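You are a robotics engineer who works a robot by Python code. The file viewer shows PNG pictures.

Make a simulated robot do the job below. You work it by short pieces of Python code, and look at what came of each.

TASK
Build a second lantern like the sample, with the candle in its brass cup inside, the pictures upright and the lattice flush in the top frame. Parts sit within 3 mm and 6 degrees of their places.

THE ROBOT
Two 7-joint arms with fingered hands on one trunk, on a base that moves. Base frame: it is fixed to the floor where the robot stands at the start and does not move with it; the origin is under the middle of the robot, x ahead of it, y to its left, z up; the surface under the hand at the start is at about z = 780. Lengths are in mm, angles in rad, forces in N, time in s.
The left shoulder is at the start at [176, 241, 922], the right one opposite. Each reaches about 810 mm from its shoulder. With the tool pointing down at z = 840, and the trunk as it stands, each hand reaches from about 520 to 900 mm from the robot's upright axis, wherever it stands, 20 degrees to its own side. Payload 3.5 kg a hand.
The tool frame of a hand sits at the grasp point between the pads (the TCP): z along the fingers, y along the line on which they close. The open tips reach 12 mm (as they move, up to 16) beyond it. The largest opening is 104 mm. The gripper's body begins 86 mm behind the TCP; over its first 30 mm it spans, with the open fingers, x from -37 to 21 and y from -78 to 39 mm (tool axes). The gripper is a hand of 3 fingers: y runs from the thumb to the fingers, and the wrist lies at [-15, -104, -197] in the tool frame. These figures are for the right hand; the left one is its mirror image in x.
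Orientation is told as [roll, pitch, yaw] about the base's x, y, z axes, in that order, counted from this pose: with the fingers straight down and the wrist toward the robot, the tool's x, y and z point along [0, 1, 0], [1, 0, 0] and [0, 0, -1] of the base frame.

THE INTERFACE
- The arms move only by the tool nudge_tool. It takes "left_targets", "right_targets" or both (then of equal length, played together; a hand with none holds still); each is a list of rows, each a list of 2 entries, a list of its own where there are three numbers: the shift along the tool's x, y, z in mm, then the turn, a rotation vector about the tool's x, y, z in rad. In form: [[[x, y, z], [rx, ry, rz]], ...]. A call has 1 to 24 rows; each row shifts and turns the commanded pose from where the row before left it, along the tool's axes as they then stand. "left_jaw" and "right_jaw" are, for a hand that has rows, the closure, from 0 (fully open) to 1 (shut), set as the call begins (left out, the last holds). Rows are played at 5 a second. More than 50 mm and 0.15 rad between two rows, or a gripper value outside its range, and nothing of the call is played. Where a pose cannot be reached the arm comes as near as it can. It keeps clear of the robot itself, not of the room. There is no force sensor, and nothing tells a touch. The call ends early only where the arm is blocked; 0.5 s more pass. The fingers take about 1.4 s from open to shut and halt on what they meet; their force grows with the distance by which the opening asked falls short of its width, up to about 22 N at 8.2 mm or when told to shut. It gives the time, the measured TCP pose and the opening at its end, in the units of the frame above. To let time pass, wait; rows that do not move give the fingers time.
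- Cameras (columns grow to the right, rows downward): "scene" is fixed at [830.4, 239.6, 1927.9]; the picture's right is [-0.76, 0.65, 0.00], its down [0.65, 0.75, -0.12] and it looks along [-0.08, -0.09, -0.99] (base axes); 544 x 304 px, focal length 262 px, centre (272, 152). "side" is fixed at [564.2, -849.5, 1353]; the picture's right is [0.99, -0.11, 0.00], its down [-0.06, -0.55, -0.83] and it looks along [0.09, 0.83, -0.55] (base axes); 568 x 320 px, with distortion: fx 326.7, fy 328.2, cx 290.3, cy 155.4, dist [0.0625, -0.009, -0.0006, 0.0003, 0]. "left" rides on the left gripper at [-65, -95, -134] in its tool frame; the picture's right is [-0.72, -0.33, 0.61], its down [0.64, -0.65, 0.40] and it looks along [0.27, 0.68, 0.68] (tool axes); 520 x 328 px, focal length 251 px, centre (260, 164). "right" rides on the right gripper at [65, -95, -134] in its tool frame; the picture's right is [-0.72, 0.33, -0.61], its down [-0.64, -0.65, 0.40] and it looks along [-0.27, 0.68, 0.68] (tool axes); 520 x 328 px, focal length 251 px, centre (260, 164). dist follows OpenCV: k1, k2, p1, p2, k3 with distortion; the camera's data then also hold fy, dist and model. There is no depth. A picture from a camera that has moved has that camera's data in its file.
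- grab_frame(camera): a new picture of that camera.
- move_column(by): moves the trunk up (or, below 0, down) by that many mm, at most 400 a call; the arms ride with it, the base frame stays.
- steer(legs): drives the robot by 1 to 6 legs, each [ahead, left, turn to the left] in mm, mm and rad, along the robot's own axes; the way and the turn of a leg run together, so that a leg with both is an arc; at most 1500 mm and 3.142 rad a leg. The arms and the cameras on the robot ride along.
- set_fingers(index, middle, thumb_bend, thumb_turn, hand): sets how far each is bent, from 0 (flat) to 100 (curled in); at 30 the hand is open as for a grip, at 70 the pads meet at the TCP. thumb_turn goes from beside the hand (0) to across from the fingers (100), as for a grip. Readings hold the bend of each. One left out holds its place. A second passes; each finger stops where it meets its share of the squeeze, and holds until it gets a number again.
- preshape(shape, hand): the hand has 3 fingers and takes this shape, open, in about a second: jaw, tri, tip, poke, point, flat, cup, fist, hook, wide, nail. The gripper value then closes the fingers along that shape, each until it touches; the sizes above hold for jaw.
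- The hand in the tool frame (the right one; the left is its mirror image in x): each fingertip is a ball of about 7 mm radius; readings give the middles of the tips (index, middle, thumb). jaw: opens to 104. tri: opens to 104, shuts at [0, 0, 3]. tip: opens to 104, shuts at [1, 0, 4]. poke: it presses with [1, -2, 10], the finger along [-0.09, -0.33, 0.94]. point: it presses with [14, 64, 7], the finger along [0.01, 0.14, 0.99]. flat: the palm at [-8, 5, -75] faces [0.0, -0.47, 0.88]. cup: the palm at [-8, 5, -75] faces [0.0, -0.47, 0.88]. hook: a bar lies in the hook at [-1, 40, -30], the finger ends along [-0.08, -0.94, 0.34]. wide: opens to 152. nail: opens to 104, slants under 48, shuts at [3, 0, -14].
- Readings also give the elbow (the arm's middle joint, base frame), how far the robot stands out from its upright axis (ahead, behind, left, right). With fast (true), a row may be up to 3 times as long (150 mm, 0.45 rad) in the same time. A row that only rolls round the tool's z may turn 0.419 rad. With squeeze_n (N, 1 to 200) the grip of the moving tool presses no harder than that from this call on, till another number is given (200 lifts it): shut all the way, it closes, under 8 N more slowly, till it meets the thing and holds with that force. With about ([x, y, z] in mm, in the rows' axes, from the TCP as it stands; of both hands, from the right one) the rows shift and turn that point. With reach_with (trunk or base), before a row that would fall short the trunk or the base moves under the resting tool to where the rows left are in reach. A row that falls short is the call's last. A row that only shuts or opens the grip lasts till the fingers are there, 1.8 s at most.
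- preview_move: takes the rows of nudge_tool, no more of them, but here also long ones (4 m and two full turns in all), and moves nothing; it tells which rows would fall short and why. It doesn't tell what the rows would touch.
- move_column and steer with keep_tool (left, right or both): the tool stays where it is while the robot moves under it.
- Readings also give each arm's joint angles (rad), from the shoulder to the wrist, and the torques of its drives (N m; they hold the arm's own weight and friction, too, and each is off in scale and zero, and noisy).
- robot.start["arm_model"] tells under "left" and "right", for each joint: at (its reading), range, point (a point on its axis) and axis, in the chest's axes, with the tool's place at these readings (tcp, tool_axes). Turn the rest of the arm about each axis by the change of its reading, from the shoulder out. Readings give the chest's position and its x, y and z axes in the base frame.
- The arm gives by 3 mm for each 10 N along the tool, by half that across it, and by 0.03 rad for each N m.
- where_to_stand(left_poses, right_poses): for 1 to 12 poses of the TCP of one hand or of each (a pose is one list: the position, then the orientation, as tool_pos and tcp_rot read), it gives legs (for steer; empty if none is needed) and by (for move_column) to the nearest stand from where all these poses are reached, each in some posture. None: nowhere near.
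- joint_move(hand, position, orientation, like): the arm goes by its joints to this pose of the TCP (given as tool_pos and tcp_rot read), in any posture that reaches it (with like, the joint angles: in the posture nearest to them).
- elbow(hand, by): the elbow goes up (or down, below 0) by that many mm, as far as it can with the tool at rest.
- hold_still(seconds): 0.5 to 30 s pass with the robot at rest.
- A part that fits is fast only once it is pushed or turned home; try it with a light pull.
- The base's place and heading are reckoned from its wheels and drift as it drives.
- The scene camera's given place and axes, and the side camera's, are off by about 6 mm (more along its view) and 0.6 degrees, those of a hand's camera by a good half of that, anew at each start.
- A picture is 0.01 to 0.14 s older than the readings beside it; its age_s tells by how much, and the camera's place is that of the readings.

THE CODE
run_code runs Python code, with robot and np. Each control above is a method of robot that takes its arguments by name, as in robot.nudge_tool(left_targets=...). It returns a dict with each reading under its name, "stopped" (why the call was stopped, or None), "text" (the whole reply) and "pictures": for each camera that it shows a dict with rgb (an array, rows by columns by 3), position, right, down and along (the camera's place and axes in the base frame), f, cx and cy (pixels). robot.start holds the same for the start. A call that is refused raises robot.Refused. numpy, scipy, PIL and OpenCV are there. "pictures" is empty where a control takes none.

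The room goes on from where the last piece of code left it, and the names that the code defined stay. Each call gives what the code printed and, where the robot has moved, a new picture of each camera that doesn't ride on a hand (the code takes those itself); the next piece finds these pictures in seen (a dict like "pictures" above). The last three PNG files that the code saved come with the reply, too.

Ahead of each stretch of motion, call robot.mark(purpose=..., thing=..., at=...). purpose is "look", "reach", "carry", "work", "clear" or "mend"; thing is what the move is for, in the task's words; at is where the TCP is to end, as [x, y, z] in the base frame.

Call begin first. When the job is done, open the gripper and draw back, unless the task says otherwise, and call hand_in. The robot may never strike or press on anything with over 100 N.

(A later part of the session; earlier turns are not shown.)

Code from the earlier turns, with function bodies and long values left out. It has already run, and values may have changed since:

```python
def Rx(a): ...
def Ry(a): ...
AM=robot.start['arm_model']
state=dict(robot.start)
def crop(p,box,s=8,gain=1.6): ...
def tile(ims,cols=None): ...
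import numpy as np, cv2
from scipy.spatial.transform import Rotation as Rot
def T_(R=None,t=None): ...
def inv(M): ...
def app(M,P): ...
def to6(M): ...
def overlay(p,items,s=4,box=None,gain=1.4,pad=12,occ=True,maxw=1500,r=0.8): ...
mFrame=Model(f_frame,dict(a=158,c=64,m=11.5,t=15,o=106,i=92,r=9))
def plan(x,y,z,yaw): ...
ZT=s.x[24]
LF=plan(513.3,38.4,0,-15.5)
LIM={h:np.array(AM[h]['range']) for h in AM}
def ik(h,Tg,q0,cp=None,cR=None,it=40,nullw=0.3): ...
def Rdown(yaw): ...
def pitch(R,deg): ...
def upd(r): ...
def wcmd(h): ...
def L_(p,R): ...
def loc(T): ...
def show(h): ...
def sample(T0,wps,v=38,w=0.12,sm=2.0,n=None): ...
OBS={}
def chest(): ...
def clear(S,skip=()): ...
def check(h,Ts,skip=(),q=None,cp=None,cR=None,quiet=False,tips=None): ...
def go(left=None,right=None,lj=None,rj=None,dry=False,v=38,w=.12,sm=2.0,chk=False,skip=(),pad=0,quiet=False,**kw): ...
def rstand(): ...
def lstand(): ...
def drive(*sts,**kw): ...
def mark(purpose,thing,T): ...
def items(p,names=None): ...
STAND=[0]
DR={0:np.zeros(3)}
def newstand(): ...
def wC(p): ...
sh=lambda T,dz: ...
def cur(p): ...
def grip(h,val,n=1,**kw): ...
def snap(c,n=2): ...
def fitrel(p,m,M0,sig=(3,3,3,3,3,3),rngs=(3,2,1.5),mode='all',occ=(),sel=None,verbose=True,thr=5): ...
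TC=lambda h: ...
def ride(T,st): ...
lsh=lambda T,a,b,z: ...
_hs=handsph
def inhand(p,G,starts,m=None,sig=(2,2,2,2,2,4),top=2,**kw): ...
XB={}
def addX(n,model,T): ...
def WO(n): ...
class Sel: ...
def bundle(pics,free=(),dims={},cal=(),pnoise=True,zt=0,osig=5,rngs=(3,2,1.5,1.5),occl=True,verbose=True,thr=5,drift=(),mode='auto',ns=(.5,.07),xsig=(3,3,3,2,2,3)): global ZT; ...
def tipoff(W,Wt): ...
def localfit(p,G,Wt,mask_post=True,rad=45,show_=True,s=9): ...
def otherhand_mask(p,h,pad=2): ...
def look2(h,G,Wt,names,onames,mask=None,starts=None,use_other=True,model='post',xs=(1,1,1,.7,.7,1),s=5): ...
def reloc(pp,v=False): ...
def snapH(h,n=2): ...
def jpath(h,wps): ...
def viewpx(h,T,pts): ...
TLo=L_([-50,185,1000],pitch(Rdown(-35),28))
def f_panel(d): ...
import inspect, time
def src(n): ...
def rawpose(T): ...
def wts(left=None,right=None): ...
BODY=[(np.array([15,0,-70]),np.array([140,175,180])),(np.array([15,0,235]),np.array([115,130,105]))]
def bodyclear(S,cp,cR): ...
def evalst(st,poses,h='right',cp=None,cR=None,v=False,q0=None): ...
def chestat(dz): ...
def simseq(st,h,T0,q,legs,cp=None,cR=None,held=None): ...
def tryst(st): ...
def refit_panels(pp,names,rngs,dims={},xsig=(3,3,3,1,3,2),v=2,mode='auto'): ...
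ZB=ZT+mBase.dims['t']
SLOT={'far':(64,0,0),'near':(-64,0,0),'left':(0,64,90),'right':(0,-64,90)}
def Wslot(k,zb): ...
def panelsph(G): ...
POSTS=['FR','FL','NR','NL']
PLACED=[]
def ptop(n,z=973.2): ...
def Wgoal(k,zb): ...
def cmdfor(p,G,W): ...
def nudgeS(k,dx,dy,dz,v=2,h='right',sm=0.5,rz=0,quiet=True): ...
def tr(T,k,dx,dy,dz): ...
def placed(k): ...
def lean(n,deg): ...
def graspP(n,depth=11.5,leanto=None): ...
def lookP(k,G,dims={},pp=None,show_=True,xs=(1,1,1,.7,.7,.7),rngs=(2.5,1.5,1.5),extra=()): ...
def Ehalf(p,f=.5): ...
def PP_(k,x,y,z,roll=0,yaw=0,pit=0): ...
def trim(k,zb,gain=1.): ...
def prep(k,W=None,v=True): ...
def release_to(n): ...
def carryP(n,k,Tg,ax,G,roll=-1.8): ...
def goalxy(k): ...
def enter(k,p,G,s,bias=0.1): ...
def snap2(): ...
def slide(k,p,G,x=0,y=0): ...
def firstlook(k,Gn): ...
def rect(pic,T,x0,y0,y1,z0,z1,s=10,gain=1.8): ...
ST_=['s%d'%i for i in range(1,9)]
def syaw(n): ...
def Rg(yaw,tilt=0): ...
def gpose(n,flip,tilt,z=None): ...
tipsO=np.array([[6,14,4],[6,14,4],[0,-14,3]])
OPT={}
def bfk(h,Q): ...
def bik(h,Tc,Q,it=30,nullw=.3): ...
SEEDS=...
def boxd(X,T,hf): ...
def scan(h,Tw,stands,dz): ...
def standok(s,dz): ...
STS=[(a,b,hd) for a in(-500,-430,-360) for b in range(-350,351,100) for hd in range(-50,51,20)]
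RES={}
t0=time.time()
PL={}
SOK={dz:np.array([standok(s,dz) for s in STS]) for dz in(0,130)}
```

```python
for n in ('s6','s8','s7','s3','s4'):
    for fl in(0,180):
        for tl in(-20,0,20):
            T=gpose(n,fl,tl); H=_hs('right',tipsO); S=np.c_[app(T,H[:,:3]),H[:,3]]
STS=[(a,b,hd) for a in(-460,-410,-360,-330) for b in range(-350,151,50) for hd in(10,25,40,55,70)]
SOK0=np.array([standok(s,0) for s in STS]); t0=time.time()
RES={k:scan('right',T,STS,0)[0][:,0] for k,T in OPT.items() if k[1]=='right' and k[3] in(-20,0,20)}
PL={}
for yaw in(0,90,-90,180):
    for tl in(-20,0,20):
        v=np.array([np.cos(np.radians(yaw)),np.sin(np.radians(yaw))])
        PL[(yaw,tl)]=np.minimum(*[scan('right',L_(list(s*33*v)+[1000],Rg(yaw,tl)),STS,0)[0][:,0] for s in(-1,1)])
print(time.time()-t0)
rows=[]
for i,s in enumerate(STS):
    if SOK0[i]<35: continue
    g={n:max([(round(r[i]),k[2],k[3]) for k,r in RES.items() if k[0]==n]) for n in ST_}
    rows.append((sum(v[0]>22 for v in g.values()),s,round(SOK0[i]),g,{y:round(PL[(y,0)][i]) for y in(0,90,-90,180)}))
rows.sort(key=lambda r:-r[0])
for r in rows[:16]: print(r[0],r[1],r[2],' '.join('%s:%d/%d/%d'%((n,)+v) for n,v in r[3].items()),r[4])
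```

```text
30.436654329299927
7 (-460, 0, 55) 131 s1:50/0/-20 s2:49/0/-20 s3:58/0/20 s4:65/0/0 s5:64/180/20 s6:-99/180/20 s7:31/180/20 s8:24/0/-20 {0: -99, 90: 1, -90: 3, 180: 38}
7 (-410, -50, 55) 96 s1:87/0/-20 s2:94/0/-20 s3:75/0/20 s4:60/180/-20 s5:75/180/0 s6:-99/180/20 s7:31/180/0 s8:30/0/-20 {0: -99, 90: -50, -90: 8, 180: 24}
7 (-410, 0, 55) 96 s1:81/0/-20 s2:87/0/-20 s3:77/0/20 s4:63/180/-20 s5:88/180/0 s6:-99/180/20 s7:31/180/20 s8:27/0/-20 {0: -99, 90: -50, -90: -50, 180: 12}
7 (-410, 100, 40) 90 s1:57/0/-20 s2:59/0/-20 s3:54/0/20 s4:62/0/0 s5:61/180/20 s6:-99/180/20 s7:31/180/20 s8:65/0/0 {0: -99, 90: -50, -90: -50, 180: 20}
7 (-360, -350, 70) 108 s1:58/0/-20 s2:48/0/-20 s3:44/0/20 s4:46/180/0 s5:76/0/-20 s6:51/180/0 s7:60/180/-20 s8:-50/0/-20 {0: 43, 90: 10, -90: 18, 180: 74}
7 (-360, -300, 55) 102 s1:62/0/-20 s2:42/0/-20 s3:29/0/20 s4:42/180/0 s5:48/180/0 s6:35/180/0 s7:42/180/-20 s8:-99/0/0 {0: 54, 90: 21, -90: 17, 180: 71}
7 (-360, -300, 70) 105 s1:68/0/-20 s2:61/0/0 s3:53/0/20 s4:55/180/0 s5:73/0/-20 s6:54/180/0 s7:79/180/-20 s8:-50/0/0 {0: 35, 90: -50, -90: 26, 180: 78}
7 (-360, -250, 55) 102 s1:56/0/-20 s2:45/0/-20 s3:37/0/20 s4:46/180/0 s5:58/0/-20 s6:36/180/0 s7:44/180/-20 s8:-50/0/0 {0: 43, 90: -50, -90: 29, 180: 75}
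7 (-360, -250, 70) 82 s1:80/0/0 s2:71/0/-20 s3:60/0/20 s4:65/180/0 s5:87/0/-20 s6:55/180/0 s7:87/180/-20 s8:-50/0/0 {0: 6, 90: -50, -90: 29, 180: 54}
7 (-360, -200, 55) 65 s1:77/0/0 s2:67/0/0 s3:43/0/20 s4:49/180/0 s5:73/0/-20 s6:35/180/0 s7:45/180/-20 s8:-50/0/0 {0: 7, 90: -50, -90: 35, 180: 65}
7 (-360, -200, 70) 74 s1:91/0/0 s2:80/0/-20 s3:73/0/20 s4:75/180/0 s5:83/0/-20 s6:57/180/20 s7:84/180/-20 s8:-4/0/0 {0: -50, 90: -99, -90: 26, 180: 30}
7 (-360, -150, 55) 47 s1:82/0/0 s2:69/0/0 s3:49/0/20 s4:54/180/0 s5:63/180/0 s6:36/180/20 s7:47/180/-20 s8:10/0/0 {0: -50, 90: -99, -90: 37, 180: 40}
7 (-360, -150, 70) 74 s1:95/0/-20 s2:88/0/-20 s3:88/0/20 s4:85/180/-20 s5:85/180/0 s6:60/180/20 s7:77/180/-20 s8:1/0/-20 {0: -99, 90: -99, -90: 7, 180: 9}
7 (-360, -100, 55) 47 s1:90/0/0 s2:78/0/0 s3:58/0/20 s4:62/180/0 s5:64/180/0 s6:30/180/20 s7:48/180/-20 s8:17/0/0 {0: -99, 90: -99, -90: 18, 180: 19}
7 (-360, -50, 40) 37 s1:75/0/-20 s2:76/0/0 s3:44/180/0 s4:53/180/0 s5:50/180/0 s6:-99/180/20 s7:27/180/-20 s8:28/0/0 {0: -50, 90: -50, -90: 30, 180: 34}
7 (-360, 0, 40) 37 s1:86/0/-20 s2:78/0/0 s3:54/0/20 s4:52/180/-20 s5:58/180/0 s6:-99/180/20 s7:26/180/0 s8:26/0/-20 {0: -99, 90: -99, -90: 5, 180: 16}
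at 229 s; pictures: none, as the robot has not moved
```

```python
def obspose(h,yaw,pit=12,d=300,tgt=(0,0,985)):
    R=pitch(Rdown(yaw),pit); r=np.array([.157*(1 if h=='right' else -1),.546,.823]); t=TC(h)[:3,3]+d*r; return L_(np.array(tgt)-R@t,R)
TRo=obspose('right',60); TLa=obspose('left',-60); TLb=obspose('left',10)
cs=[[x,y,988] for x in(-80,80) for y in(-80,80)]+[[0,0,988],[-73,-73,804],[73,-73,804]]
print(loc(TRo)[:3,3],viewpx('right',TRo,cs)); print(loc(TLb)[:3,3],viewpx('left',TLb,cs))
GF=T_(pitch(Rdown(-90),6),[0,66.8,-15+9.3+3.5])     # tool in frame coordinates (left bar)
Tfp=WO('frame')@GF; Tfq=LF@plan(0,0,988.9+18,0)@GF
def P_(b,yaw,tl=0): v=np.array([abs(np.cos(np.radians(yaw))),abs(np.sin(np.radians(yaw)))]); return L_(list(b*v)+[995],Rg(yaw,tl))
def table(stands,jobs,top=8):
    sc={n:np.max([np.min([scan(h,T,stands,0)[0][:,0] for T in alt],0) for alt in alts],0) for n,h,alts in jobs}; so=np.array([standok(s,0) for s in stands])
    tot=np.minimum(np.min(list(sc.values()),0),so-10)
    for i in np.argsort(-tot)[:top]: print(stands[i],round(tot[i]),'body',round(so[i]),{n:round(v[i]) for n,v in sc.items()})
SA=[(a,b,hd) for a in(-460,-420,-380) for b in(150,200,250,300) for hd in(-10,-20,-30,-40)]
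table(SA,[('frame','left',[[Tfp,Tfq]]),('s1','left',[[gpose('s1',180,t),P_(33,-90,t)] for t in(0,15)]),('s2','left',[[gpose('s2',180,t),P_(11,-90,t)] for t in(0,15)]),('oR','right',[[TRo]]),('oL','left',[[TLa]]),('s8','right',[[gpose('s8',0,t),P_(-11,90,t)] for t in(0,-15)])])
SB=[(a,b,hd) for a in(-400,-370,-340) for b in(-380,-340,-300,-260) for hd in(45,55,65)]
table(SB,[('s7','right',[[gpose('s7',180,t),P_(-33,90,t)] for t in(0,)]),('s3','right',[[gpose('s3',0,20),P_(33,180,20)]]),('s4','right',[[gpose('s4',180,0),P_(-33,180,0)]]),('s5','right',[[gpose('s5',180,0)],[gpose('s5',0,-20)]]),('s6','right',[[gpose('s6',180,t)] for t in(0,15)]),('oL','left',[[TLb]])])
```

```text
[  48.33 -134.85 1082.39] [(3, 169, 241, 'X'), (63, 44, 352, ''), (206, 209, 280, ''), (198, 109, 380, ''), (136, 128, 297, ''), (-9, 254, 410, 'X'), (131, 259, 433, '')]
[-112.13   96.04 1081.79] [(543, 118, 261, 'X'), (340, 221, 255, ''), (418, 46, 371, ''), (306, 128, 366, ''), (383, 124, 297, ''), (544, 222, 422, 'X'), (457, 142, 491, '')]
(-380, 250, -30) 12 body 109 {'frame': 30, 's1': 68, 's2': 59, 'oR': 100, 'oL': 12, 's8': 110}
(-420, 250, -40) 7 body 130 {'frame': 32, 's1': 56, 's2': 47, 'oR': 37, 'oL': 7, 's8': 90}
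(-380, 300, -40) 7 body 107 {'frame': 19, 's1': 66, 's2': 64, 'oR': 62, 'oL': 7, 's8': 113}
(-460, 150, -40) -50 body 146 {'frame': 23, 's1': 11, 's2': -50, 'oR': 35, 'oL': 13, 's8': 47}
(-420, 150, -30) -50 body 133 {'frame': 24, 's1': 17, 's2': -50, 'oR': 115, 'oL': 8, 's8': 106}
(-420, 200, -40) -50 body 130 {'frame': 15, 's1': 34, 's2': 23, 'oR': 74, 'oL': -50, 's8': 80}
(-420, 150, -40) -50 body 111 {'frame': 2, 's1': 16, 's2': 1, 'oR': 75, 'oL': -50, 's8': 67}
(-420, 200, -30) -50 body 133 {'frame': 39, 's1': 39, 's2': -50, 'oR': 108, 'oL': 16, 's8': 122}
(-340, -380, 65) 32 body 100 {'s7': 32, 's3': 35, 's4': 41, 's5': 90, 's6': 52, 'oL': 108}
(-370, -380, 65) 26 body 112 {'s7': 39, 's3': 26, 's4': 39, 's5': 72, 's6': 37, 'oL': 123}
(-340, -340, 55) 23 body 97 {'s7': 36, 's3': 23, 's4': 38, 's5': 52, 's6': 45, 'oL': 61}
(-370, -300, 55) 23 body 106 {'s7': 23, 's3': 27, 's4': 42, 's5': 44, 's6': 30, 'oL': 60}
(-370, -340, 65) 19 body 112 {'s7': 19, 's3': 37, 's4': 43, 's5': 74, 's6': 40, 'oL': 104}
(-370, -340, 55) 18 body 106 {'s7': 38, 's3': 18, 's4': 38, 's5': 40, 's6': 27, 'oL': 75}
(-340, -300, 55) 15 body 97 {'s7': 15, 's3': 34, 's4': 43, 's5': 56, 's6': 44, 'oL': 46}
(-340, -300, 45) 13 body 96 {'s7': 40, 's3': 13, 's4': 37, 's5': 42, 's6': 35, 'oL': 21}
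at 229 s; pictures: none, as the robot has not moved
```

```python
SA_=(-405,230,-30); TLa=obspose('left',-85)
Tpre=sh(Tfp,110); XL=ride(Tpre,SA_); print(loc(XL)[:3,3])
ql=simseq(lstand(),'left',wcmd('left'),state['left_joint angles'],[('pre',[XL])])
T0=wcmd('right'); qr=simseq(lstand(),'right',T0,state['right_joint angles'],[('obs',[sh(T0,65),TRo])])
print('--A left'); 
simseq(SA_,'left',Tpre,ql,[('frame',[Tfp]),('lift',[sh(Tfp,225),Tfq]),('up',[sh(Tfq,40)]),('s1',[L_([150,150,1020],Rg(-88)),sh(gpose('s1',180,0),60),gpose('s1',180,0)]),('P1',[sh(gpose('s1',180,0),150),L_([120,90,1040],Rg(-90)),P_(33,-90)]),('s2',[L_([150,120,1030],Rg(-90)),sh(gpose('s2',180,0),60),gpose('s2',180,0)]),('P2',[sh(gpose('s2',180,0),150),L_([120,60,1040],Rg(-90)),P_(11,-90)]),('obs',[sh(P_(11,-90),50),TLa])])
print('--right during drive')
for f in np.linspace(0,1,6)[1:]:
    st=np.array(lstand())*(1-f)+np.array(SA_)*f; qr=simseq(st,'right',TRo,qr,[('keep',[TRo]*3)])
simseq(SA_,'right',TRo,qr,[('s8',[L_([-60,-280,1060],Rg(35)),sh(gpose('s8',0,0),200),gpose('s8',0,0)]),('P3',[sh(gpose('s8',0,0),220),L_([-20,-130,1040],Rg(80)),P_(-11,90)])])
```

```text
[-276.05  258.8   903.62]
pre      e 0 m 0.11 j4 body 112 obs 287 [ 1.52  1.66 -1.6   2.4   1.74 -0.69 -0.52] elb [-644.  379. 1146.]
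obs      e 3 m 0.00 j4 body 1 obs 152 [ 2.36  1.42 -1.78  2.35  1.55 -1.01  0.49] elb [ -64. -532. 1185.]
--A left
frame    e 0 m 0.12 j4 body 137 obs 183 [ 1.3   1.51 -1.79  2.23  1.55 -0.38 -0.59] elb [ -28.  636. 1121.]
lift     e 0 m 0.09 j4 body 50 obs 192 [ 1.73  0.82 -1.39  2.22  1.38 -1.01  0.42] elb [  84.  459. 1147.]
up       e 0 m 0.30 j4 body 68 obs 217 [ 1.81  0.81 -1.33  2.19  1.5  -1.07  0.4 ] elb [  84.  455. 1168.]
s1       e 350 m 0.00 j4 body 74 obs 90 [ 1.56  0.   -1.18  0.03  2.01 -1.26 -1.73] elb [  33.  226. 1100.]
P1       e 1455 m 0.00 j2 body -14 obs 107 [ 1.94 -0.4  -1.55  0.03  1.77 -2.01 -2.89] elb [ -58.  142. 1198.]
s2       e 1289 m 0.00 j2 body 103 obs 78 [ 1.68 -0.4  -1.37  0.03  2.05 -1.97 -2.78] elb [ -53.  140. 1134.]
P2       e 1038 m 0.00 j2 body 109 obs 63 [ 1.8  -0.4  -1.58  0.03  1.92 -2.01 -3.  ] elb [ -54.  139. 1161.]
obs      e 939 m 0.00 j2 body 104 obs 116 [ 1.92 -0.4  -1.58  0.03  2.   -2.01 -3.  ] elb [ -57.  141. 1192.]
--right during drive
keep     e 0 m 0.26 j4 body 87 obs 187 [ 2.29  1.33 -1.75  2.25  1.7  -0.92  0.25] elb [-123. -515. 1194.]
keep     e 0 m 0.41 j4 body 111 obs 207 [ 2.21  1.21 -1.73  2.1   1.9  -0.87 -0.06] elb [-182. -481. 1202.]
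keep     e 0 m 0.62 j4 body 147 obs 211 [ 2.12  1.05 -1.68  1.89  2.11 -0.91 -0.4 ] elb [-233. -429. 1207.]
keep     e 0 m 0.59 j5 body 195 obs 214 [ 2.01  0.84 -1.6   1.59  2.27 -1.04 -0.7 ] elb [-269. -360. 1204.]
keep     e 0 m 0.50 j5 body 189 obs 217 [ 1.93  0.54 -1.51  1.15  2.35 -1.26 -0.99] elb [-284. -266. 1197.]
s8       e 0 m 0.54 j5 body 193 obs 158 [ 1.44  0.86 -1.59  1.04  2.12 -0.87 -1.11] elb [-377. -305. 1081.]
P3       e 0 m 0.54 j6 body 157 obs 156 [ 1.79  0.35 -1.48  1.41  2.15 -1.35 -1.07] elb [-237. -232. 1161.]
at 229 s; pictures: none, as the robot has not moved
```

```python
SA_=(-406,187,-35)
Tpre=sh(Tfp,130); XL=ride(Tpre,SA_); XR=ride(TRo,SA_); print(loc(XL)[:3,3],loc(XR)[:3,3])
ql=simseq(lstand(),'left',wcmd('left'),state['left_joint angles'],[('pre',[XL])])
T0=wcmd('right'); qr=simseq(lstand(),'right',T0,state['right_joint angles'],[('obs',[sh(T0,60),XR])])
print('--A left'); tl=20
simseq(SA_,'left',Tpre,ql,[('frame',[Tfp]),('lift',[lsh(Tfp,0,-25,225),Tfq]),('up',[sh(Tfq,40)]),('s1',[L_([170,150,1020],Rg(-88,tl)),sh(gpose('s1',180,tl),60),gpose('s1',180,tl)]),('P1',[sh(gpose('s1',180,tl),150),L_([140,90,1040],Rg(-90,tl)),P_(33,-90,tl)]),('s2',[L_([170,120,1030],Rg(-90,tl)),sh(gpose('s2',180,tl),60),gpose('s2',180,tl)]),('P2',[sh(gpose('s2',180,tl),150),L_([140,60,1040],Rg(-90,tl)),P_(11,-90,tl)]),('obs',[sh(P_(11,-90,tl),50),TLa])])
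simseq(SA_,'right',TRo,qr,[('keep',[TRo]),('s8',[L_([-60,-280,1060],Rg(35)),sh(gpose('s8',0,0),200),gpose('s8',0,0)]),('P3',[sh(gpose('s8',0,0),220),L_([-20,-130,1040],Rg(80)),P_(-11,90)])])
go(left=[XL],right=[sh(T0,60),XR],dry=True)
```

```text
[-349.52  292.38  923.62] [  35.42  130.17 1082.39]
pre      e 0 m 0.08 j4 body 111 obs 288 [ 1.55  2.   -1.59  2.43  2.01 -0.78 -0.83] elb [-722.  315. 1166.]
obs      e 0 m 0.22 j4 body 10 obs 138 [ 1.86  0.35 -1.38  1.13  2.22 -1.25 -0.89] elb [  28. -232. 1185.]
--A left
frame    e 0 m 0.09 j4 body 159 obs 190 [ 1.39  1.77 -1.96  2.24  1.94 -0.36 -1.09] elb [ -57.  604. 1148.]
lift     e 0 m 0.02 j4 body 40 obs 199 [ 1.58  1.11 -1.2   2.41  1.42 -1.07  0.38] elb [  78.  457. 1130.]
up       e 0 m 0.11 j4 body 35 obs 213 [ 1.67  1.08 -1.14  2.37  1.55 -1.14  0.38] elb [  81.  450. 1147.]
s1       e 0 m 0.15 j4 body 40 obs 173 [ 1.25  0.95 -1.32  1.25  1.57 -0.63 -0.87] elb [  77.  423. 1058.]
P1       e 0 m 0.06 j4 body 37 obs 168 [ 1.7   0.8  -1.35  2.45  1.04 -1.39  0.59] elb [ 102.  366. 1143.]
s2       e 0 m 0.07 j4 body 41 obs 172 [ 1.32  0.73 -1.29  0.87  1.79 -0.74 -1.24] elb [  88.  357. 1053.]
P2       e 0 m 0.13 j4 body 49 obs 161 [ 1.79  0.74 -1.45  2.39  1.04 -1.34  0.63] elb [ 103.  346. 1160.]
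obs      e 0 m 0.13 j4 body 45 obs 170 [ 1.77  1.29 -1.21  2.11  1.79 -1.04 -0.02] elb [  52.  505. 1159.]
keep     e 0 m 0.65 j5 body 167 obs 212 [ 1.85  0.35 -1.37  1.13  2.21 -1.26 -0.89] elb [-280. -287. 1183.]
s8       e 0 m 0.67 j5 body 169 obs 163 [ 1.42  0.75 -1.53  1.15  1.95 -0.85 -0.93] elb [-394. -339. 1070.]
P3       e 0 m 0.53 j2 body 143 obs 155 [ 1.77  0.13 -1.44  1.31  2.1  -1.35 -1.03] elb [-233. -240. 1156.]
left 21 rows ikerr 0 margin (np.float64(0.08), 4, 15) q [ 1.54  2.02 -1.58  2.43  2.02 -0.78 -0.85] elb [-721.  312. 1167.] {}
right 21 rows ikerr 0 margin (np.float64(0.22), 4, 4) q [ 1.86  0.34 -1.38  1.13  2.22 -1.25 -0.88] elb [  29. -233. 1184.] {('lantern', 'hand'): (-78, 6, 21), ('lbase', 'hand'): (10, 0, 21)}
arm-arm 101.0
every row is in reach
at 229 s; pictures: scene, side
```

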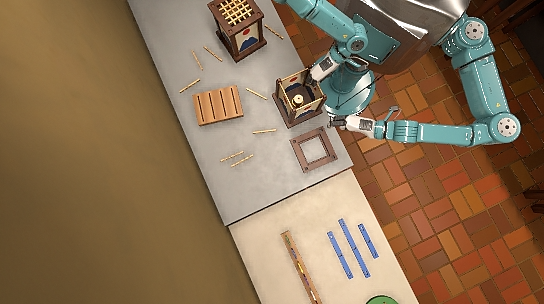

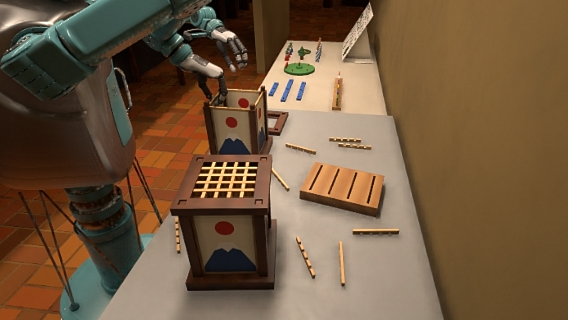

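```python
placed('near'); OBS.pop('Pnear',None)
T0=wcmd('right'); mark('clear','picture panel',sh(T0,60))
grip('right',0.85)
go(right=[(sh(T0,25),18),sh(T0,65)])
r=upd(robot.preshape(shape='tip',hand='right')); print(r['right_fingertips'],r['right_bend'],r['right_opening'])
p=snap('right',3); q=snap('left',3)
tile([crop(p,(0,0,520,328),1.7),crop(q,(0,0,520,328),1.7)]).save('a.png')
```

```text
right at [-63.18  -3.63 961.8 ] rpy [ 0.69 -3.9   3.35] err(tool) [-2.15  1.47 -1.2   0.09  0.16 -0.27] open 15.2 q [ 2.26  0.2  -1.96  2.29  1.32 -1.6   2.51] elb [  -7. -206. 1282.]
tips [  6.   14.2   3.7 -11.2  14.9   4.3   0.3 -15.8   2.5] bend [64.0, 64.0, 64.0, 100.0]
right at [ -63.32   -2.42 1026.8 ] rpy [ 0.69 -3.9   3.35] err(tool) [-0.94  1.4  -1.19  0.09  0.16 -0.27] open 15.3 q [ 2.39  0.27 -1.83  2.26  1.5  -1.63  2.36] elb [ -23. -236. 1317.]
[[1.1, 57.9, 1.9], [-9.0, -3.3, -45.2], [-0.3, -58.1, 2.4]] [32.0, 92.0, 32.0, 97.0] 94.2
at 234 s; pictures: scene, side, a.png
```

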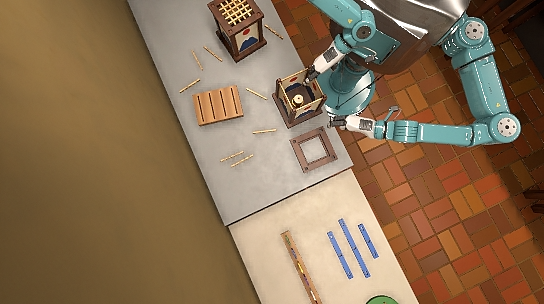

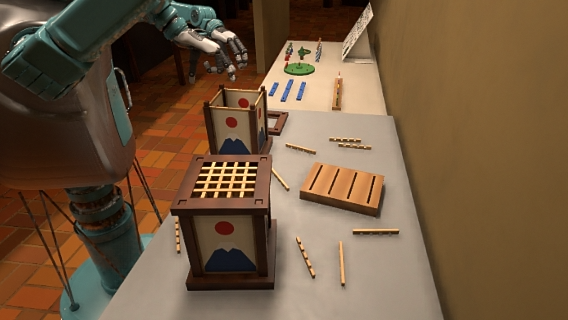

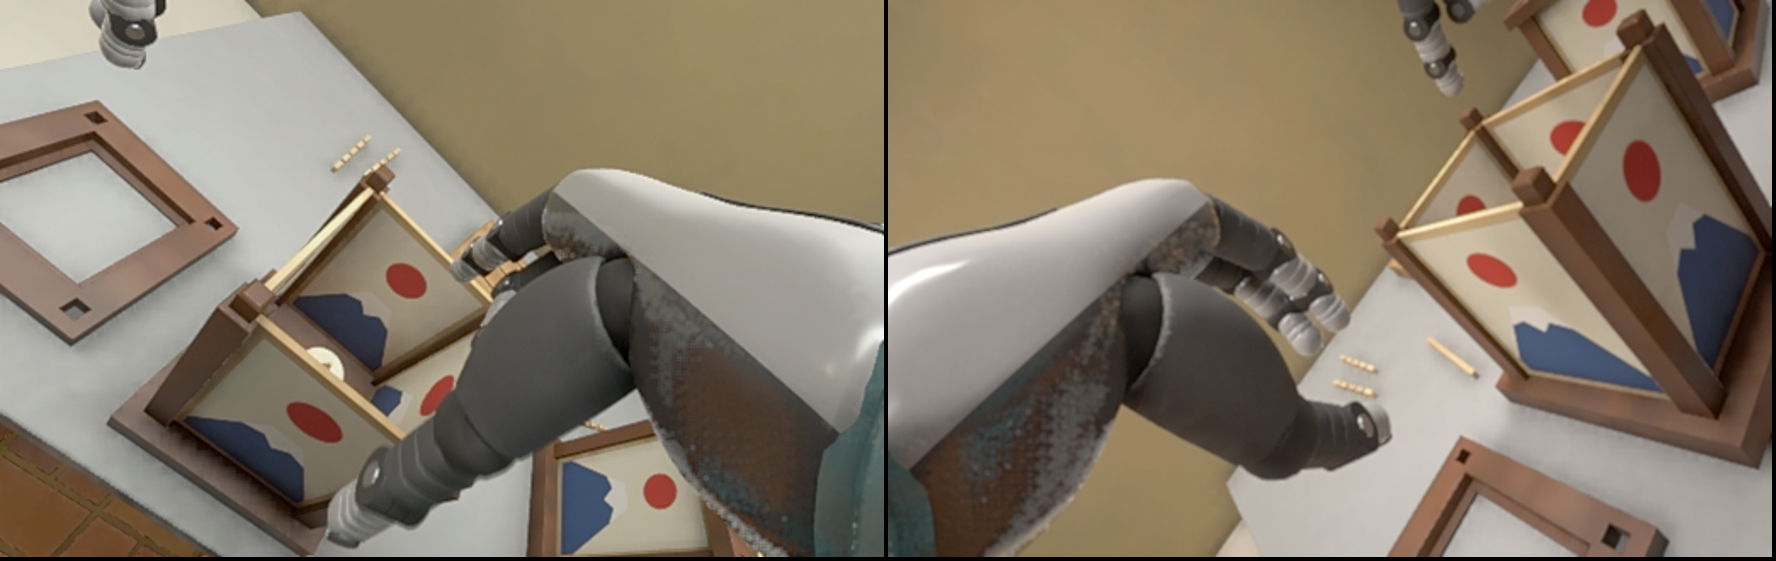

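```python
SA_=(-436,187,-34); tl=25
XL=ride(Tpre,SA_); XR=ride(TRo,SA_); print(loc(XL)[:3,3],loc(XR)[:3,3])
ql=simseq(lstand(),'left',wcmd('left'),state['left_joint angles'],[('pre',[XL])])
simseq(SA_,'left',Tpre,ql,[('frame',[Tfp]),('lift',[lsh(Tfp,0,-20,225),Tfq]),('up',[sh(Tfq,40)]),('s1',[L_([170,150,1020],Rg(-88,tl)),sh(gpose('s1',180,tl),60),gpose('s1',180,tl)]),('P1',[sh(gpose('s1',180,tl),150),L_([140,90,1040],Rg(-90,tl)),P_(33,-90,tl)]),('s2',[L_([170,120,1030],Rg(-90,tl)),sh(gpose('s2',180,tl),60),gpose('s2',180,tl)]),('P2',[sh(gpose('s2',180,tl),150),L_([140,60,1040],Rg(-90,tl)),P_(11,-90,tl)]),('obs',[sh(P_(11,-90,tl),50),TLa])])
qr=simseq(lstand(),'right',wcmd('right'),state['right_joint angles'],[('obs',[XR])])
simseq(SA_,'right',TRo,qr,[('keep',[TRo]),('s8',[L_([-60,-280,1060],Rg(35)),sh(gpose('s8',0,0),200),gpose('s8',0,0)]),('P3',[sh(gpose('s8',0,0),220),L_([-20,-130,1040],Rg(80)),P_(-11,90)])])
go(left=[XL],right=[XR],dry=True)
# sweep of both hands during the drive
for f in np.linspace(0,1,6):
    st=np.array(lstand())*(1-f)+np.array(SA_)*f; D=LF@plan(st[0],st[1],0,st[2])@inv(rstand())
    print(st.round(0),loc(D@XL)[:3,3].round(0),loc(D@XR)[:3,3].round(0),round(standok(st,0)))
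```

```text
[-328.44  317.26  923.62] [  53.61  148.36 1082.39]
pre      e 0 m 0.19 j4 body 122 obs 288 [ 1.53  1.9  -1.56  2.31  2.05 -0.81 -0.86] elb [-700.  338. 1162.]
frame    e 0 m 0.21 j4 body 188 obs 189 [ 1.38  1.7  -1.89  2.13  2.06 -0.42 -1.17] elb [ -74.  599. 1143.]
lift     e 0 m 0.14 j4 body 70 obs 197 [ 1.62  1.1  -1.25  2.29  1.49 -1.03  0.24] elb [  44.  464. 1135.]
up       e 0 m 0.23 j4 body 64 obs 215 [ 1.71  1.08 -1.2   2.26  1.6  -1.11  0.24] elb [  47.  458. 1151.]
s1       e 0 m 0.26 j4 body 69 obs 169 [ 1.28  0.87 -1.35  1.12  1.59 -0.58 -0.98] elb [  49.  408. 1056.]
P1       e 0 m 0.10 j4 body 52 obs 167 [ 1.72  0.81 -1.4   2.41  0.98 -1.36  0.51] elb [  68.  378. 1146.]
s2       e 0 m 0.11 j4 body 56 obs 157 [ 1.34  0.62 -1.27  0.65  1.84 -0.71 -1.43] elb [  55.  330. 1051.]
P2       e 0 m 0.17 j4 body 64 obs 160 [ 1.8   0.74 -1.5   2.34  0.98 -1.32  0.55] elb [  70.  357. 1163.]
obs      e 0 m 0.18 j4 body 60 obs 167 [ 1.79  1.23 -1.25  1.97  1.83 -1.04 -0.13] elb [  26.  499. 1161.]
obs      e 0 m 0.24 j4 body 8 obs 140 [ 1.86  0.25 -1.36  0.94  2.21 -1.31 -0.95] elb [  19. -204. 1185.]
keep     e 0 m 0.65 j2 body 167 obs 214 [ 1.85  0.25 -1.35  0.94  2.19 -1.31 -0.95] elb [-281. -264. 1184.]
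s8       e 0 m 0.68 j5 body 169 obs 163 [ 1.42  0.67 -1.5   1.02  1.95 -0.88 -0.96] elb [-392. -329. 1066.]
P3       e 0 m 0.46 j2 body 148 obs 153 [ 1.77  0.05 -1.43  1.13  2.1  -1.4  -1.1 ] elb [-243. -217. 1156.]
left 20 rows ikerr 0 margin (np.float64(0.19), 4, 13) q [ 1.53  1.91 -1.55  2.31  2.06 -0.81 -0.87] elb [-699.  336. 1163.] {}
right 20 rows ikerr 0 margin (np.float64(0.24), 4, 2) q [ 1.86  0.25 -1.36  0.94  2.2  -1.31 -0.95] elb [  21. -205. 1185.] {}
arm-arm 134.0
every row is in reach
[-453. -138.   29.] [-328.  317.  924.] [  54.  148. 1082.] 159
[-449.  -73.   16.] [-229.  344.  924.] [ 107.   96. 1082.] 161
[-446.   -8.    4.] [-140.  351.  924.] [ 134.   35. 1082.] 166
[-443.   57.   -9.] [-65. 340. 924.] [ 133.  -28. 1082.] 160
[-439.  122.  -21.] [ -9. 316. 924.] [ 104.  -86. 1082.] 155
[-436.  187.  -34.] [ 26. 282. 924.] [  48. -135. 1082.] 143
at 236 s; pictures: scene, side
```

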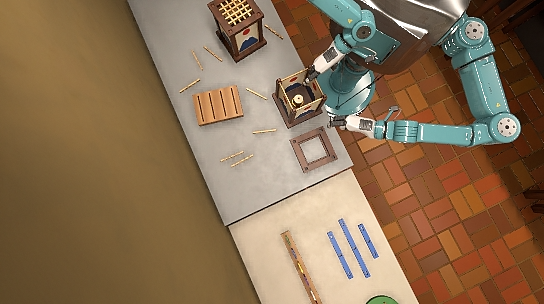

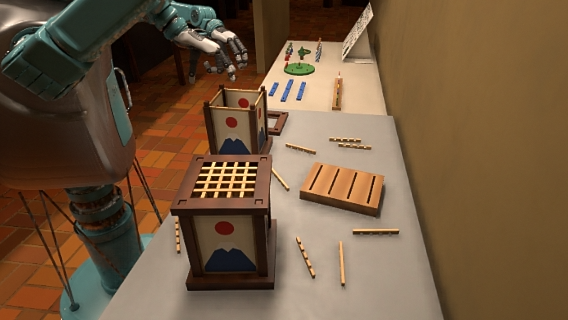

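```python
GF=T_(pitch(Rdown(-90),6),[0,66.8,-1.3]); Tfp=WO('frame')@GF
mark('reach','top frame',Tfp)
go(left=[XL],right=[XR],lj=0.61,rj=0.82)
r=drive(SA_); newstand()
A1r=snap('right',4); A1l=snap('left',4); print(state['right_fingertips'],state['left_fingertips'])
for n in POSTS: addX(n,'post',XB[n])
for k_ in SLOT: addX('P'+k_,'panel',Wslot(k_,ZB+.4)@T_(np.eye(3),[.5 if k_ in('far','near') else -.4,-.6,0]))
LN=['base']+POSTS+PLACED
tile([overlay(A1l,items(A1l,LN+['frame']),1.7,box=(0,0,520,328)),overlay(A1r,items(A1r,LN+['frame']),1.7,box=(0,0,520,328))]).save('a.png')
```

```text
left at [-328.92  317.11  923.4 ] rpy [  0.17  -6.3  -29.02] err(tool) [-0.36 -0.37  0.18 -0.3   0.16  0.14] open 39.9 q [ 1.58  1.92 -1.59  2.31  2.05 -0.82 -0.88] elb [-702.  333. 1157.]
right at [  55.07  146.35 1082.8 ] rpy [  0.23 -12.09 123.1 ] err(tool) [-0.13 -2.35 -0.91 -0.09  0.23 -0.02] open 18.0 q [ 1.87  0.25 -1.39  0.94  2.24 -1.3  -0.96] elb [  19. -206. 1188.]
stand [-433.81  198.79  -35.21] t 244.0
[[0.3, 16.2, 3.9], [-9.4, -4.3, -47.1], [0.5, -17.2, 3.1]] [[-6.4, 27.2, 3.5], [10.9, 27.8, 3.8], [0.1, -27.9, 3.6]]
at 244 s; pictures: scene, side, a.png
```

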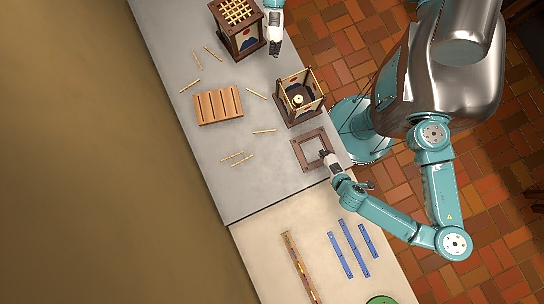

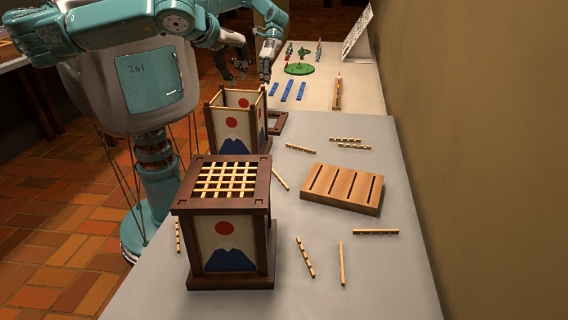

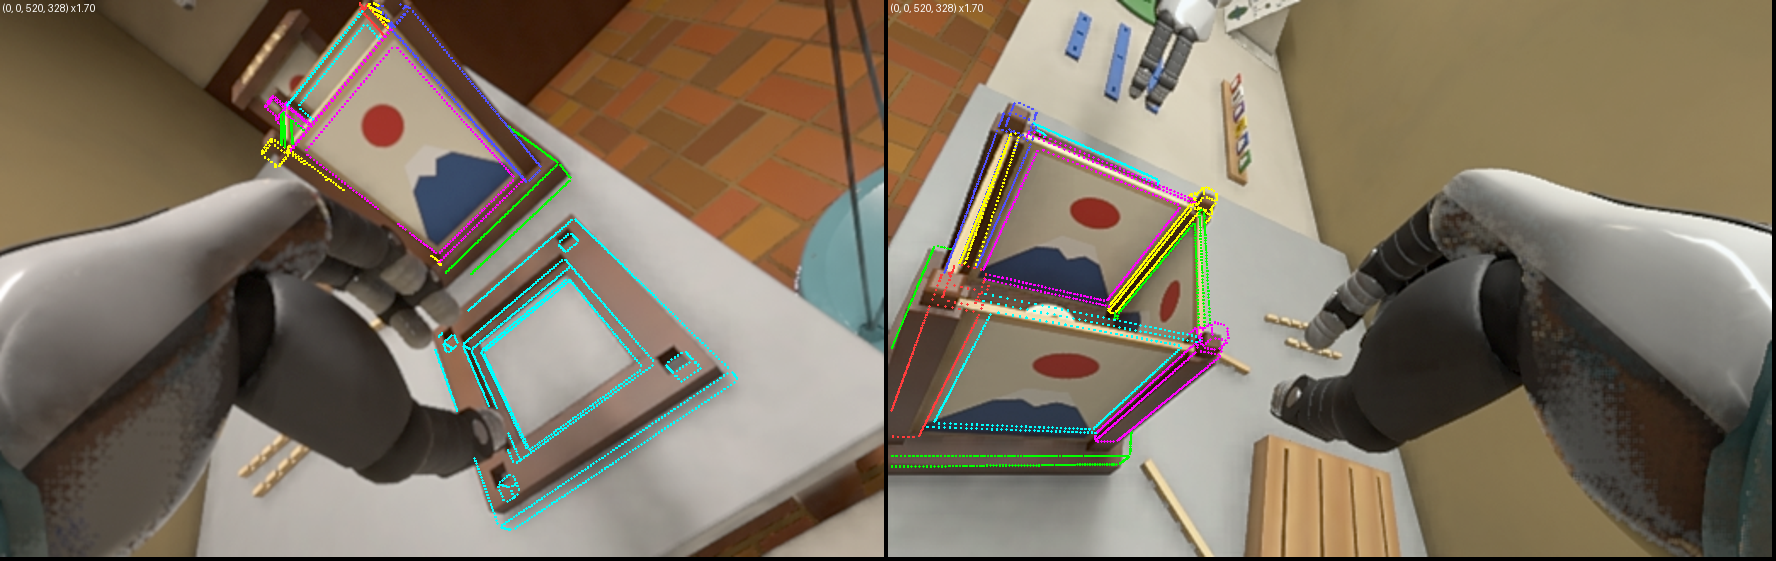

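```python
bundle([(A1l,['frame']),(A1r,['base','rack'])],drift=[STAND[0]],rngs=(10,8,5),mode='sil',pnoise=False,verbose=False); print(DR[STAND[0]])
reloc([(A1l,LN+['frame']),(A1r,LN+['rack','s1','s2'])]); print(DR[STAND[0]],lstand()); show('left'); show('right')
```

```text
[8.79 6.09 1.75]
fit 215:0.16 82:0.52 158:0.36 29:0.54 237:0.26 125:0.37 166:0.19 446:0.22 43:0.72 992:0.17 193:0.08 264:0.12 202:0.16 124:0.13 307:0.16 248:0.14 426:0.27 445:0.33 275:0.28 134:0.11 134:0.16 110:0.16
('dr', 9) [8.23 5.6  1.79]; ('n', 0) [-0.26 -0.02  0.25 -0.14  0.05  0.1 ]; ('n', 1) [-1.43  0.68  0.95  0.1   0.07 -0.03]
[8.23 5.6  1.79] [-434.52  194.7   -33.76]
left at [ 25.42 292.42 923.4 ] rpy [  0.11  -6.25 -91.51] err(tool) [0. 0. 0. 0. 0. 0.] open 39.9 q [ 1.57  1.92 -1.59  2.31  2.05 -0.82 -0.88] elb [-130.  629. 1158.]
right at [  52.22 -128.43 1083.2 ] rpy [  0.06 -12.03  60.55] err(tool) [0. 0. 0. 0. 0. 0.] open 18.0 q [ 1.87  0.25 -1.39  0.94  2.24 -1.3  -0.96] elb [-279. -257. 1187.]
at 244 s; pictures: a.png
```

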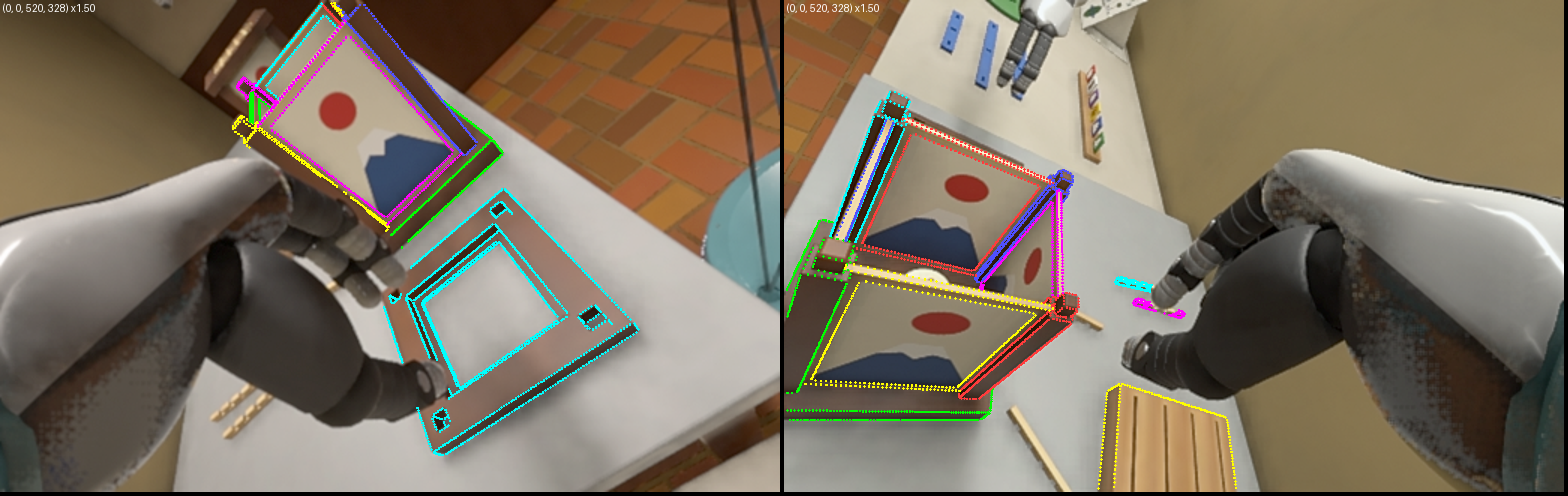

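```python
bundle([(A1l,LN+['frame']),(A1r,LN+['rack'])],free=POSTS+PLACED,xsig=(.5,.5,.5,.3,.3,.7),verbose=False,rngs=(2,1.5))
TEN={m:ptop(m,987)[:2] for m in POSTS}; print({m:v.round(2).tolist() for m,v in TEN.items()},{m:round(to6(inv(loc(XB[m]))@loc(WO(m)))[5],1) for m in POSTS})
for k_ in PLACED: print(k_,to6(inv(Wslot(k_[1:],0))@WO(k_)))
OBS['frame']=(WO('frame')@T_(np.eye(3),[0,0,-7.5]),[80,80,7.5])
wps=[sh(Tfp,30),(Tfp,10)]
check('left',sample(wcmd('left'),wps),skip=('frame',)); OBS.pop('frame')
go(left=wps)
F2=snap('left',4); M=fitrel(F2,mFrame,inv(wC(F2))@WO('frame'),sig=(2,2,2,.3,.3,.5),rngs=(3,2,1.5)); Gf=TC('left')@M
print('tool in frame',to6(inv(GF)@inv(Gf)),'tips in frame',app(inv(Gf),np.array(state['left_fingertips'])))
overlay(F2,[(mFrame,M)],3,box=(150,30,520,328)).save('a.png')
```

```text
{'FR': [64.99, -64.28], 'FL': [64.78, 63.98], 'NR': [-63.48, -64.63], 'NL': [-63.35, 63.52]} {'FR': np.float64(0.6), 'FL': np.float64(-0.2), 'NR': np.float64(-0.0), 'NL': np.float64(-0.4)}
Pfar [  0.44  -0.46 805.05  -0.05   0.04  -0.22]
Pright [ -0.57  -1.5  805.1   -0.03   0.01   0.39]
Pleft [ -0.67  -1.29 804.97   0.02   0.05   0.17]
Pnear [ -0.23  -0.54 804.54  -0.04   0.33  -0.35]
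left 8 rows ikerr 0 margin (np.float64(0.2), 4, 0) q [ 1.39  1.69 -1.88  2.15  2.02 -0.43 -1.12] elb [ -73.  603. 1140.] {('table', 'hand'): (0, 7, 20)}
left at [ 27.02 282.24 795.5 ] rpy [  0.06  -5.9  -92.09] err(tool) [ 1.09  0.1  -0.97  0.1   0.04  0.13] open 40.1 q [ 1.4   1.69 -1.89  2.15  2.02 -0.43 -1.12] elb [ -73.  601. 1140.]
fit 532:0.11
d [ 0.45 -1.1  -0.05 -0.06 -0.16 -0.09] sd [0.04 0.13 0.11 0.06 0.09 0.05]
tool in frame [ 0.74 -1.07 -1.33  0.13 -0.1  -0.04] tips in frame [[-5.65 40.59 -0.77]
 [11.65 39.97 -1.04]
 [ 0.82 95.39 -6.52]]
at 246 s; pictures: scene, side, a.png
```

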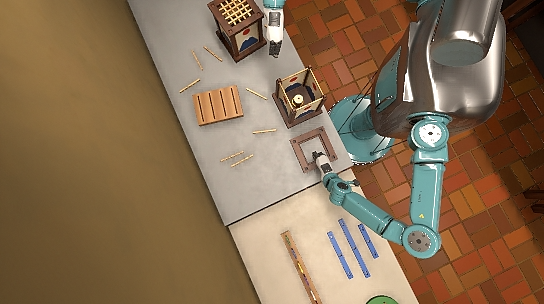

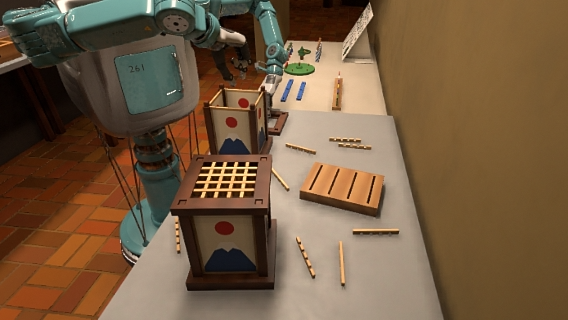

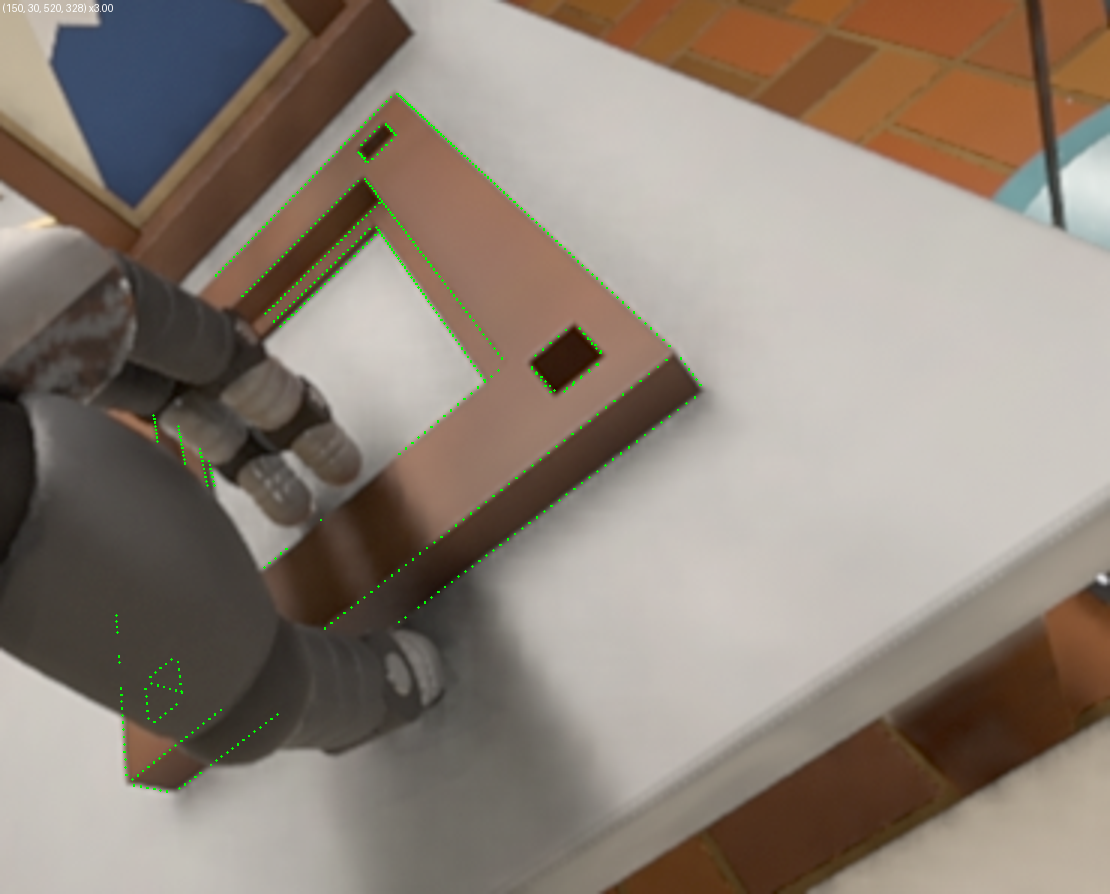

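```python
T0=wcmd('left'); T1=lsh(T0,0,-0.8,-1.3)
go(left=[(T1,3)],sm=.5,quiet=True)
grip('left',1.0,squeeze_n=20)
F3=snap('left',3); Gf1=inhand(F3,Gf,[[0,y,-1.3,0,0,0] for y in(-1.5,0,1.5)],m=mFrame,top=1); print('tips in frame',app(inv(Gf1),np.array(state['left_fingertips'])))
mark('carry','top frame',LF@plan(0,0,988.9,0)@inv(Gf1))
go(left=[(sh(T1,14),7)],sm=1)
F4=snap('left',4); Gf2=inhand(F4,Gf1,[[0,0,0,r,0,0] for r in(-6,-4,-2,0,2)],m=mFrame,top=2); print('frame',to6(loc(cur(F4)@Gf2)),'tips in frame',app(inv(Gf2),np.array(state['left_fingertips'])))
overlay(F4,[(mFrame,inv(TC('left'))@Gf2)],3,box=(150,30,520,328)).save('a.png')
```

```text
left at [ 26.   282.13 794.6 ] rpy [  0.11  -5.79 -91.97] err(tool) [ 0.05 -0.52 -1.44  0.21  0.11  0.01] open 20.7 q [ 1.4   1.69 -1.89  2.14  2.01 -0.43 -1.11] elb [ -73.  601. 1140.]
tips [ -6.1  16.2   4.1  10.8  16.3   3.8  -0.1 -18.1   2.8] bend [63.0, 63.0, 61.0, 100.0]
374.1 [-0.29 -1.61 -1.43 -0.15 -0.04 -0.05]
tips in frame [[-5.07 49.74 -3.81]
 [11.83 49.66 -3.52]
 [ 0.93 83.99 -5.94]]
left at [ 26.75 279.74 807.8 ] rpy [ -0.23  -6.07 -92.14] err(tool) [ 0.88  1.75 -0.4  -0.07 -0.25  0.18] open 20.1 q [ 1.4   1.71 -1.85  2.17  2.   -0.46 -1.08] elb [ -76.  607. 1144.]
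300.4 [-0.07  0.44  0.31  1.84  1.2   0.32]
213.4 [-0.12  0.63  0.41  0.66  1.35  0.23]
frame [ 23.1  213.71 807.47   1.49  -1.09  -2.26] tips in frame [[-4.99 50.12 -2.9 ]
 [11.91 50.11 -2.97]
 [ 0.84 84.31 -6.26]]
at 250 s; pictures: scene, side, a.png
```

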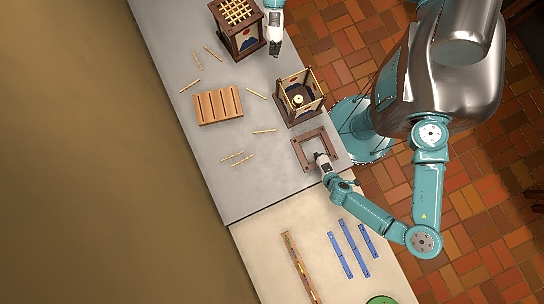

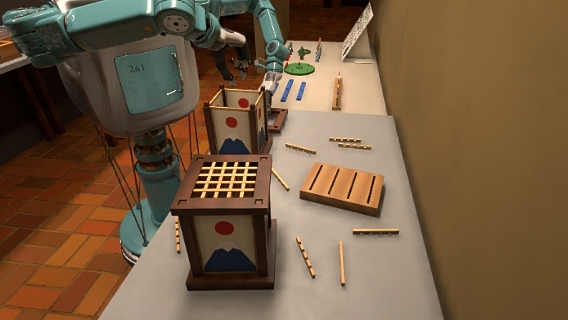

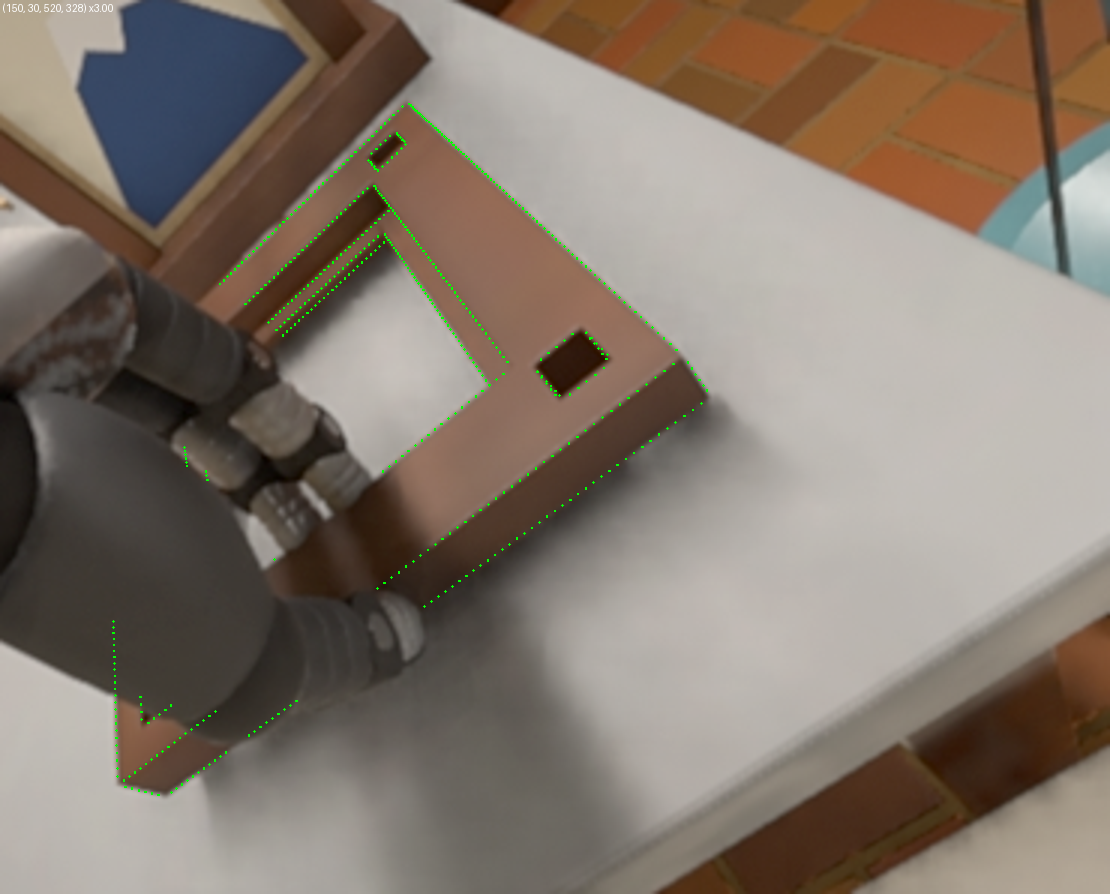

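```python
def Wfr(zb,x=.73,y=-.35,yaw=.1,rx=0,ry=0): return LF@plan(x,y,zb+14.95,yaw)@T_(Rx(rx)@Ry(ry),[0,0,0])
Gi=inv(Gf2); wps=[(Wfr(960,20,200,-2)@Gi,28),(Wfr(1008,15,175,-1.5)@Gi,28),(Wfr(1008,1,10)@Gi,28),(Wfr(994.5)@Gi,6)]
for T in sample(wcmd('left'),wps): print(loc(T@Gf2)[:3,3].round(0),end=' ')
print(); go(left=wps,dry=True,skip=('table',))
```

```text
[ 22. 214. 814.] [ 22. 212. 834.] [ 22. 210. 861.] [ 21. 208. 889.] [ 21. 205. 917.] [ 20. 203. 945.] [ 20. 198. 971.] [ 18. 188. 997.] [  15.  172. 1015.] [  13.  150. 1023.] [  11.  122. 1023.] [   8.   95. 1023.] [   6.   67. 1023.] [   4.   40. 1023.] [   2.   18. 1022.] [   1.    7. 1019.] [   1.    3. 1014.] [   1.    1. 1011.] [   1.   -0. 1009.] 
left 19 rows ikerr 0 margin (np.float64(0.14), 4, 10) q [ 1.64  1.1  -1.28  2.28  1.52 -0.99  0.24] elb [  45.  470. 1136.] {('lantern', 'hand'): (7, 18, 20)}
arm-arm 138.0
every row is in reach
at 250 s; pictures: scene, side
```

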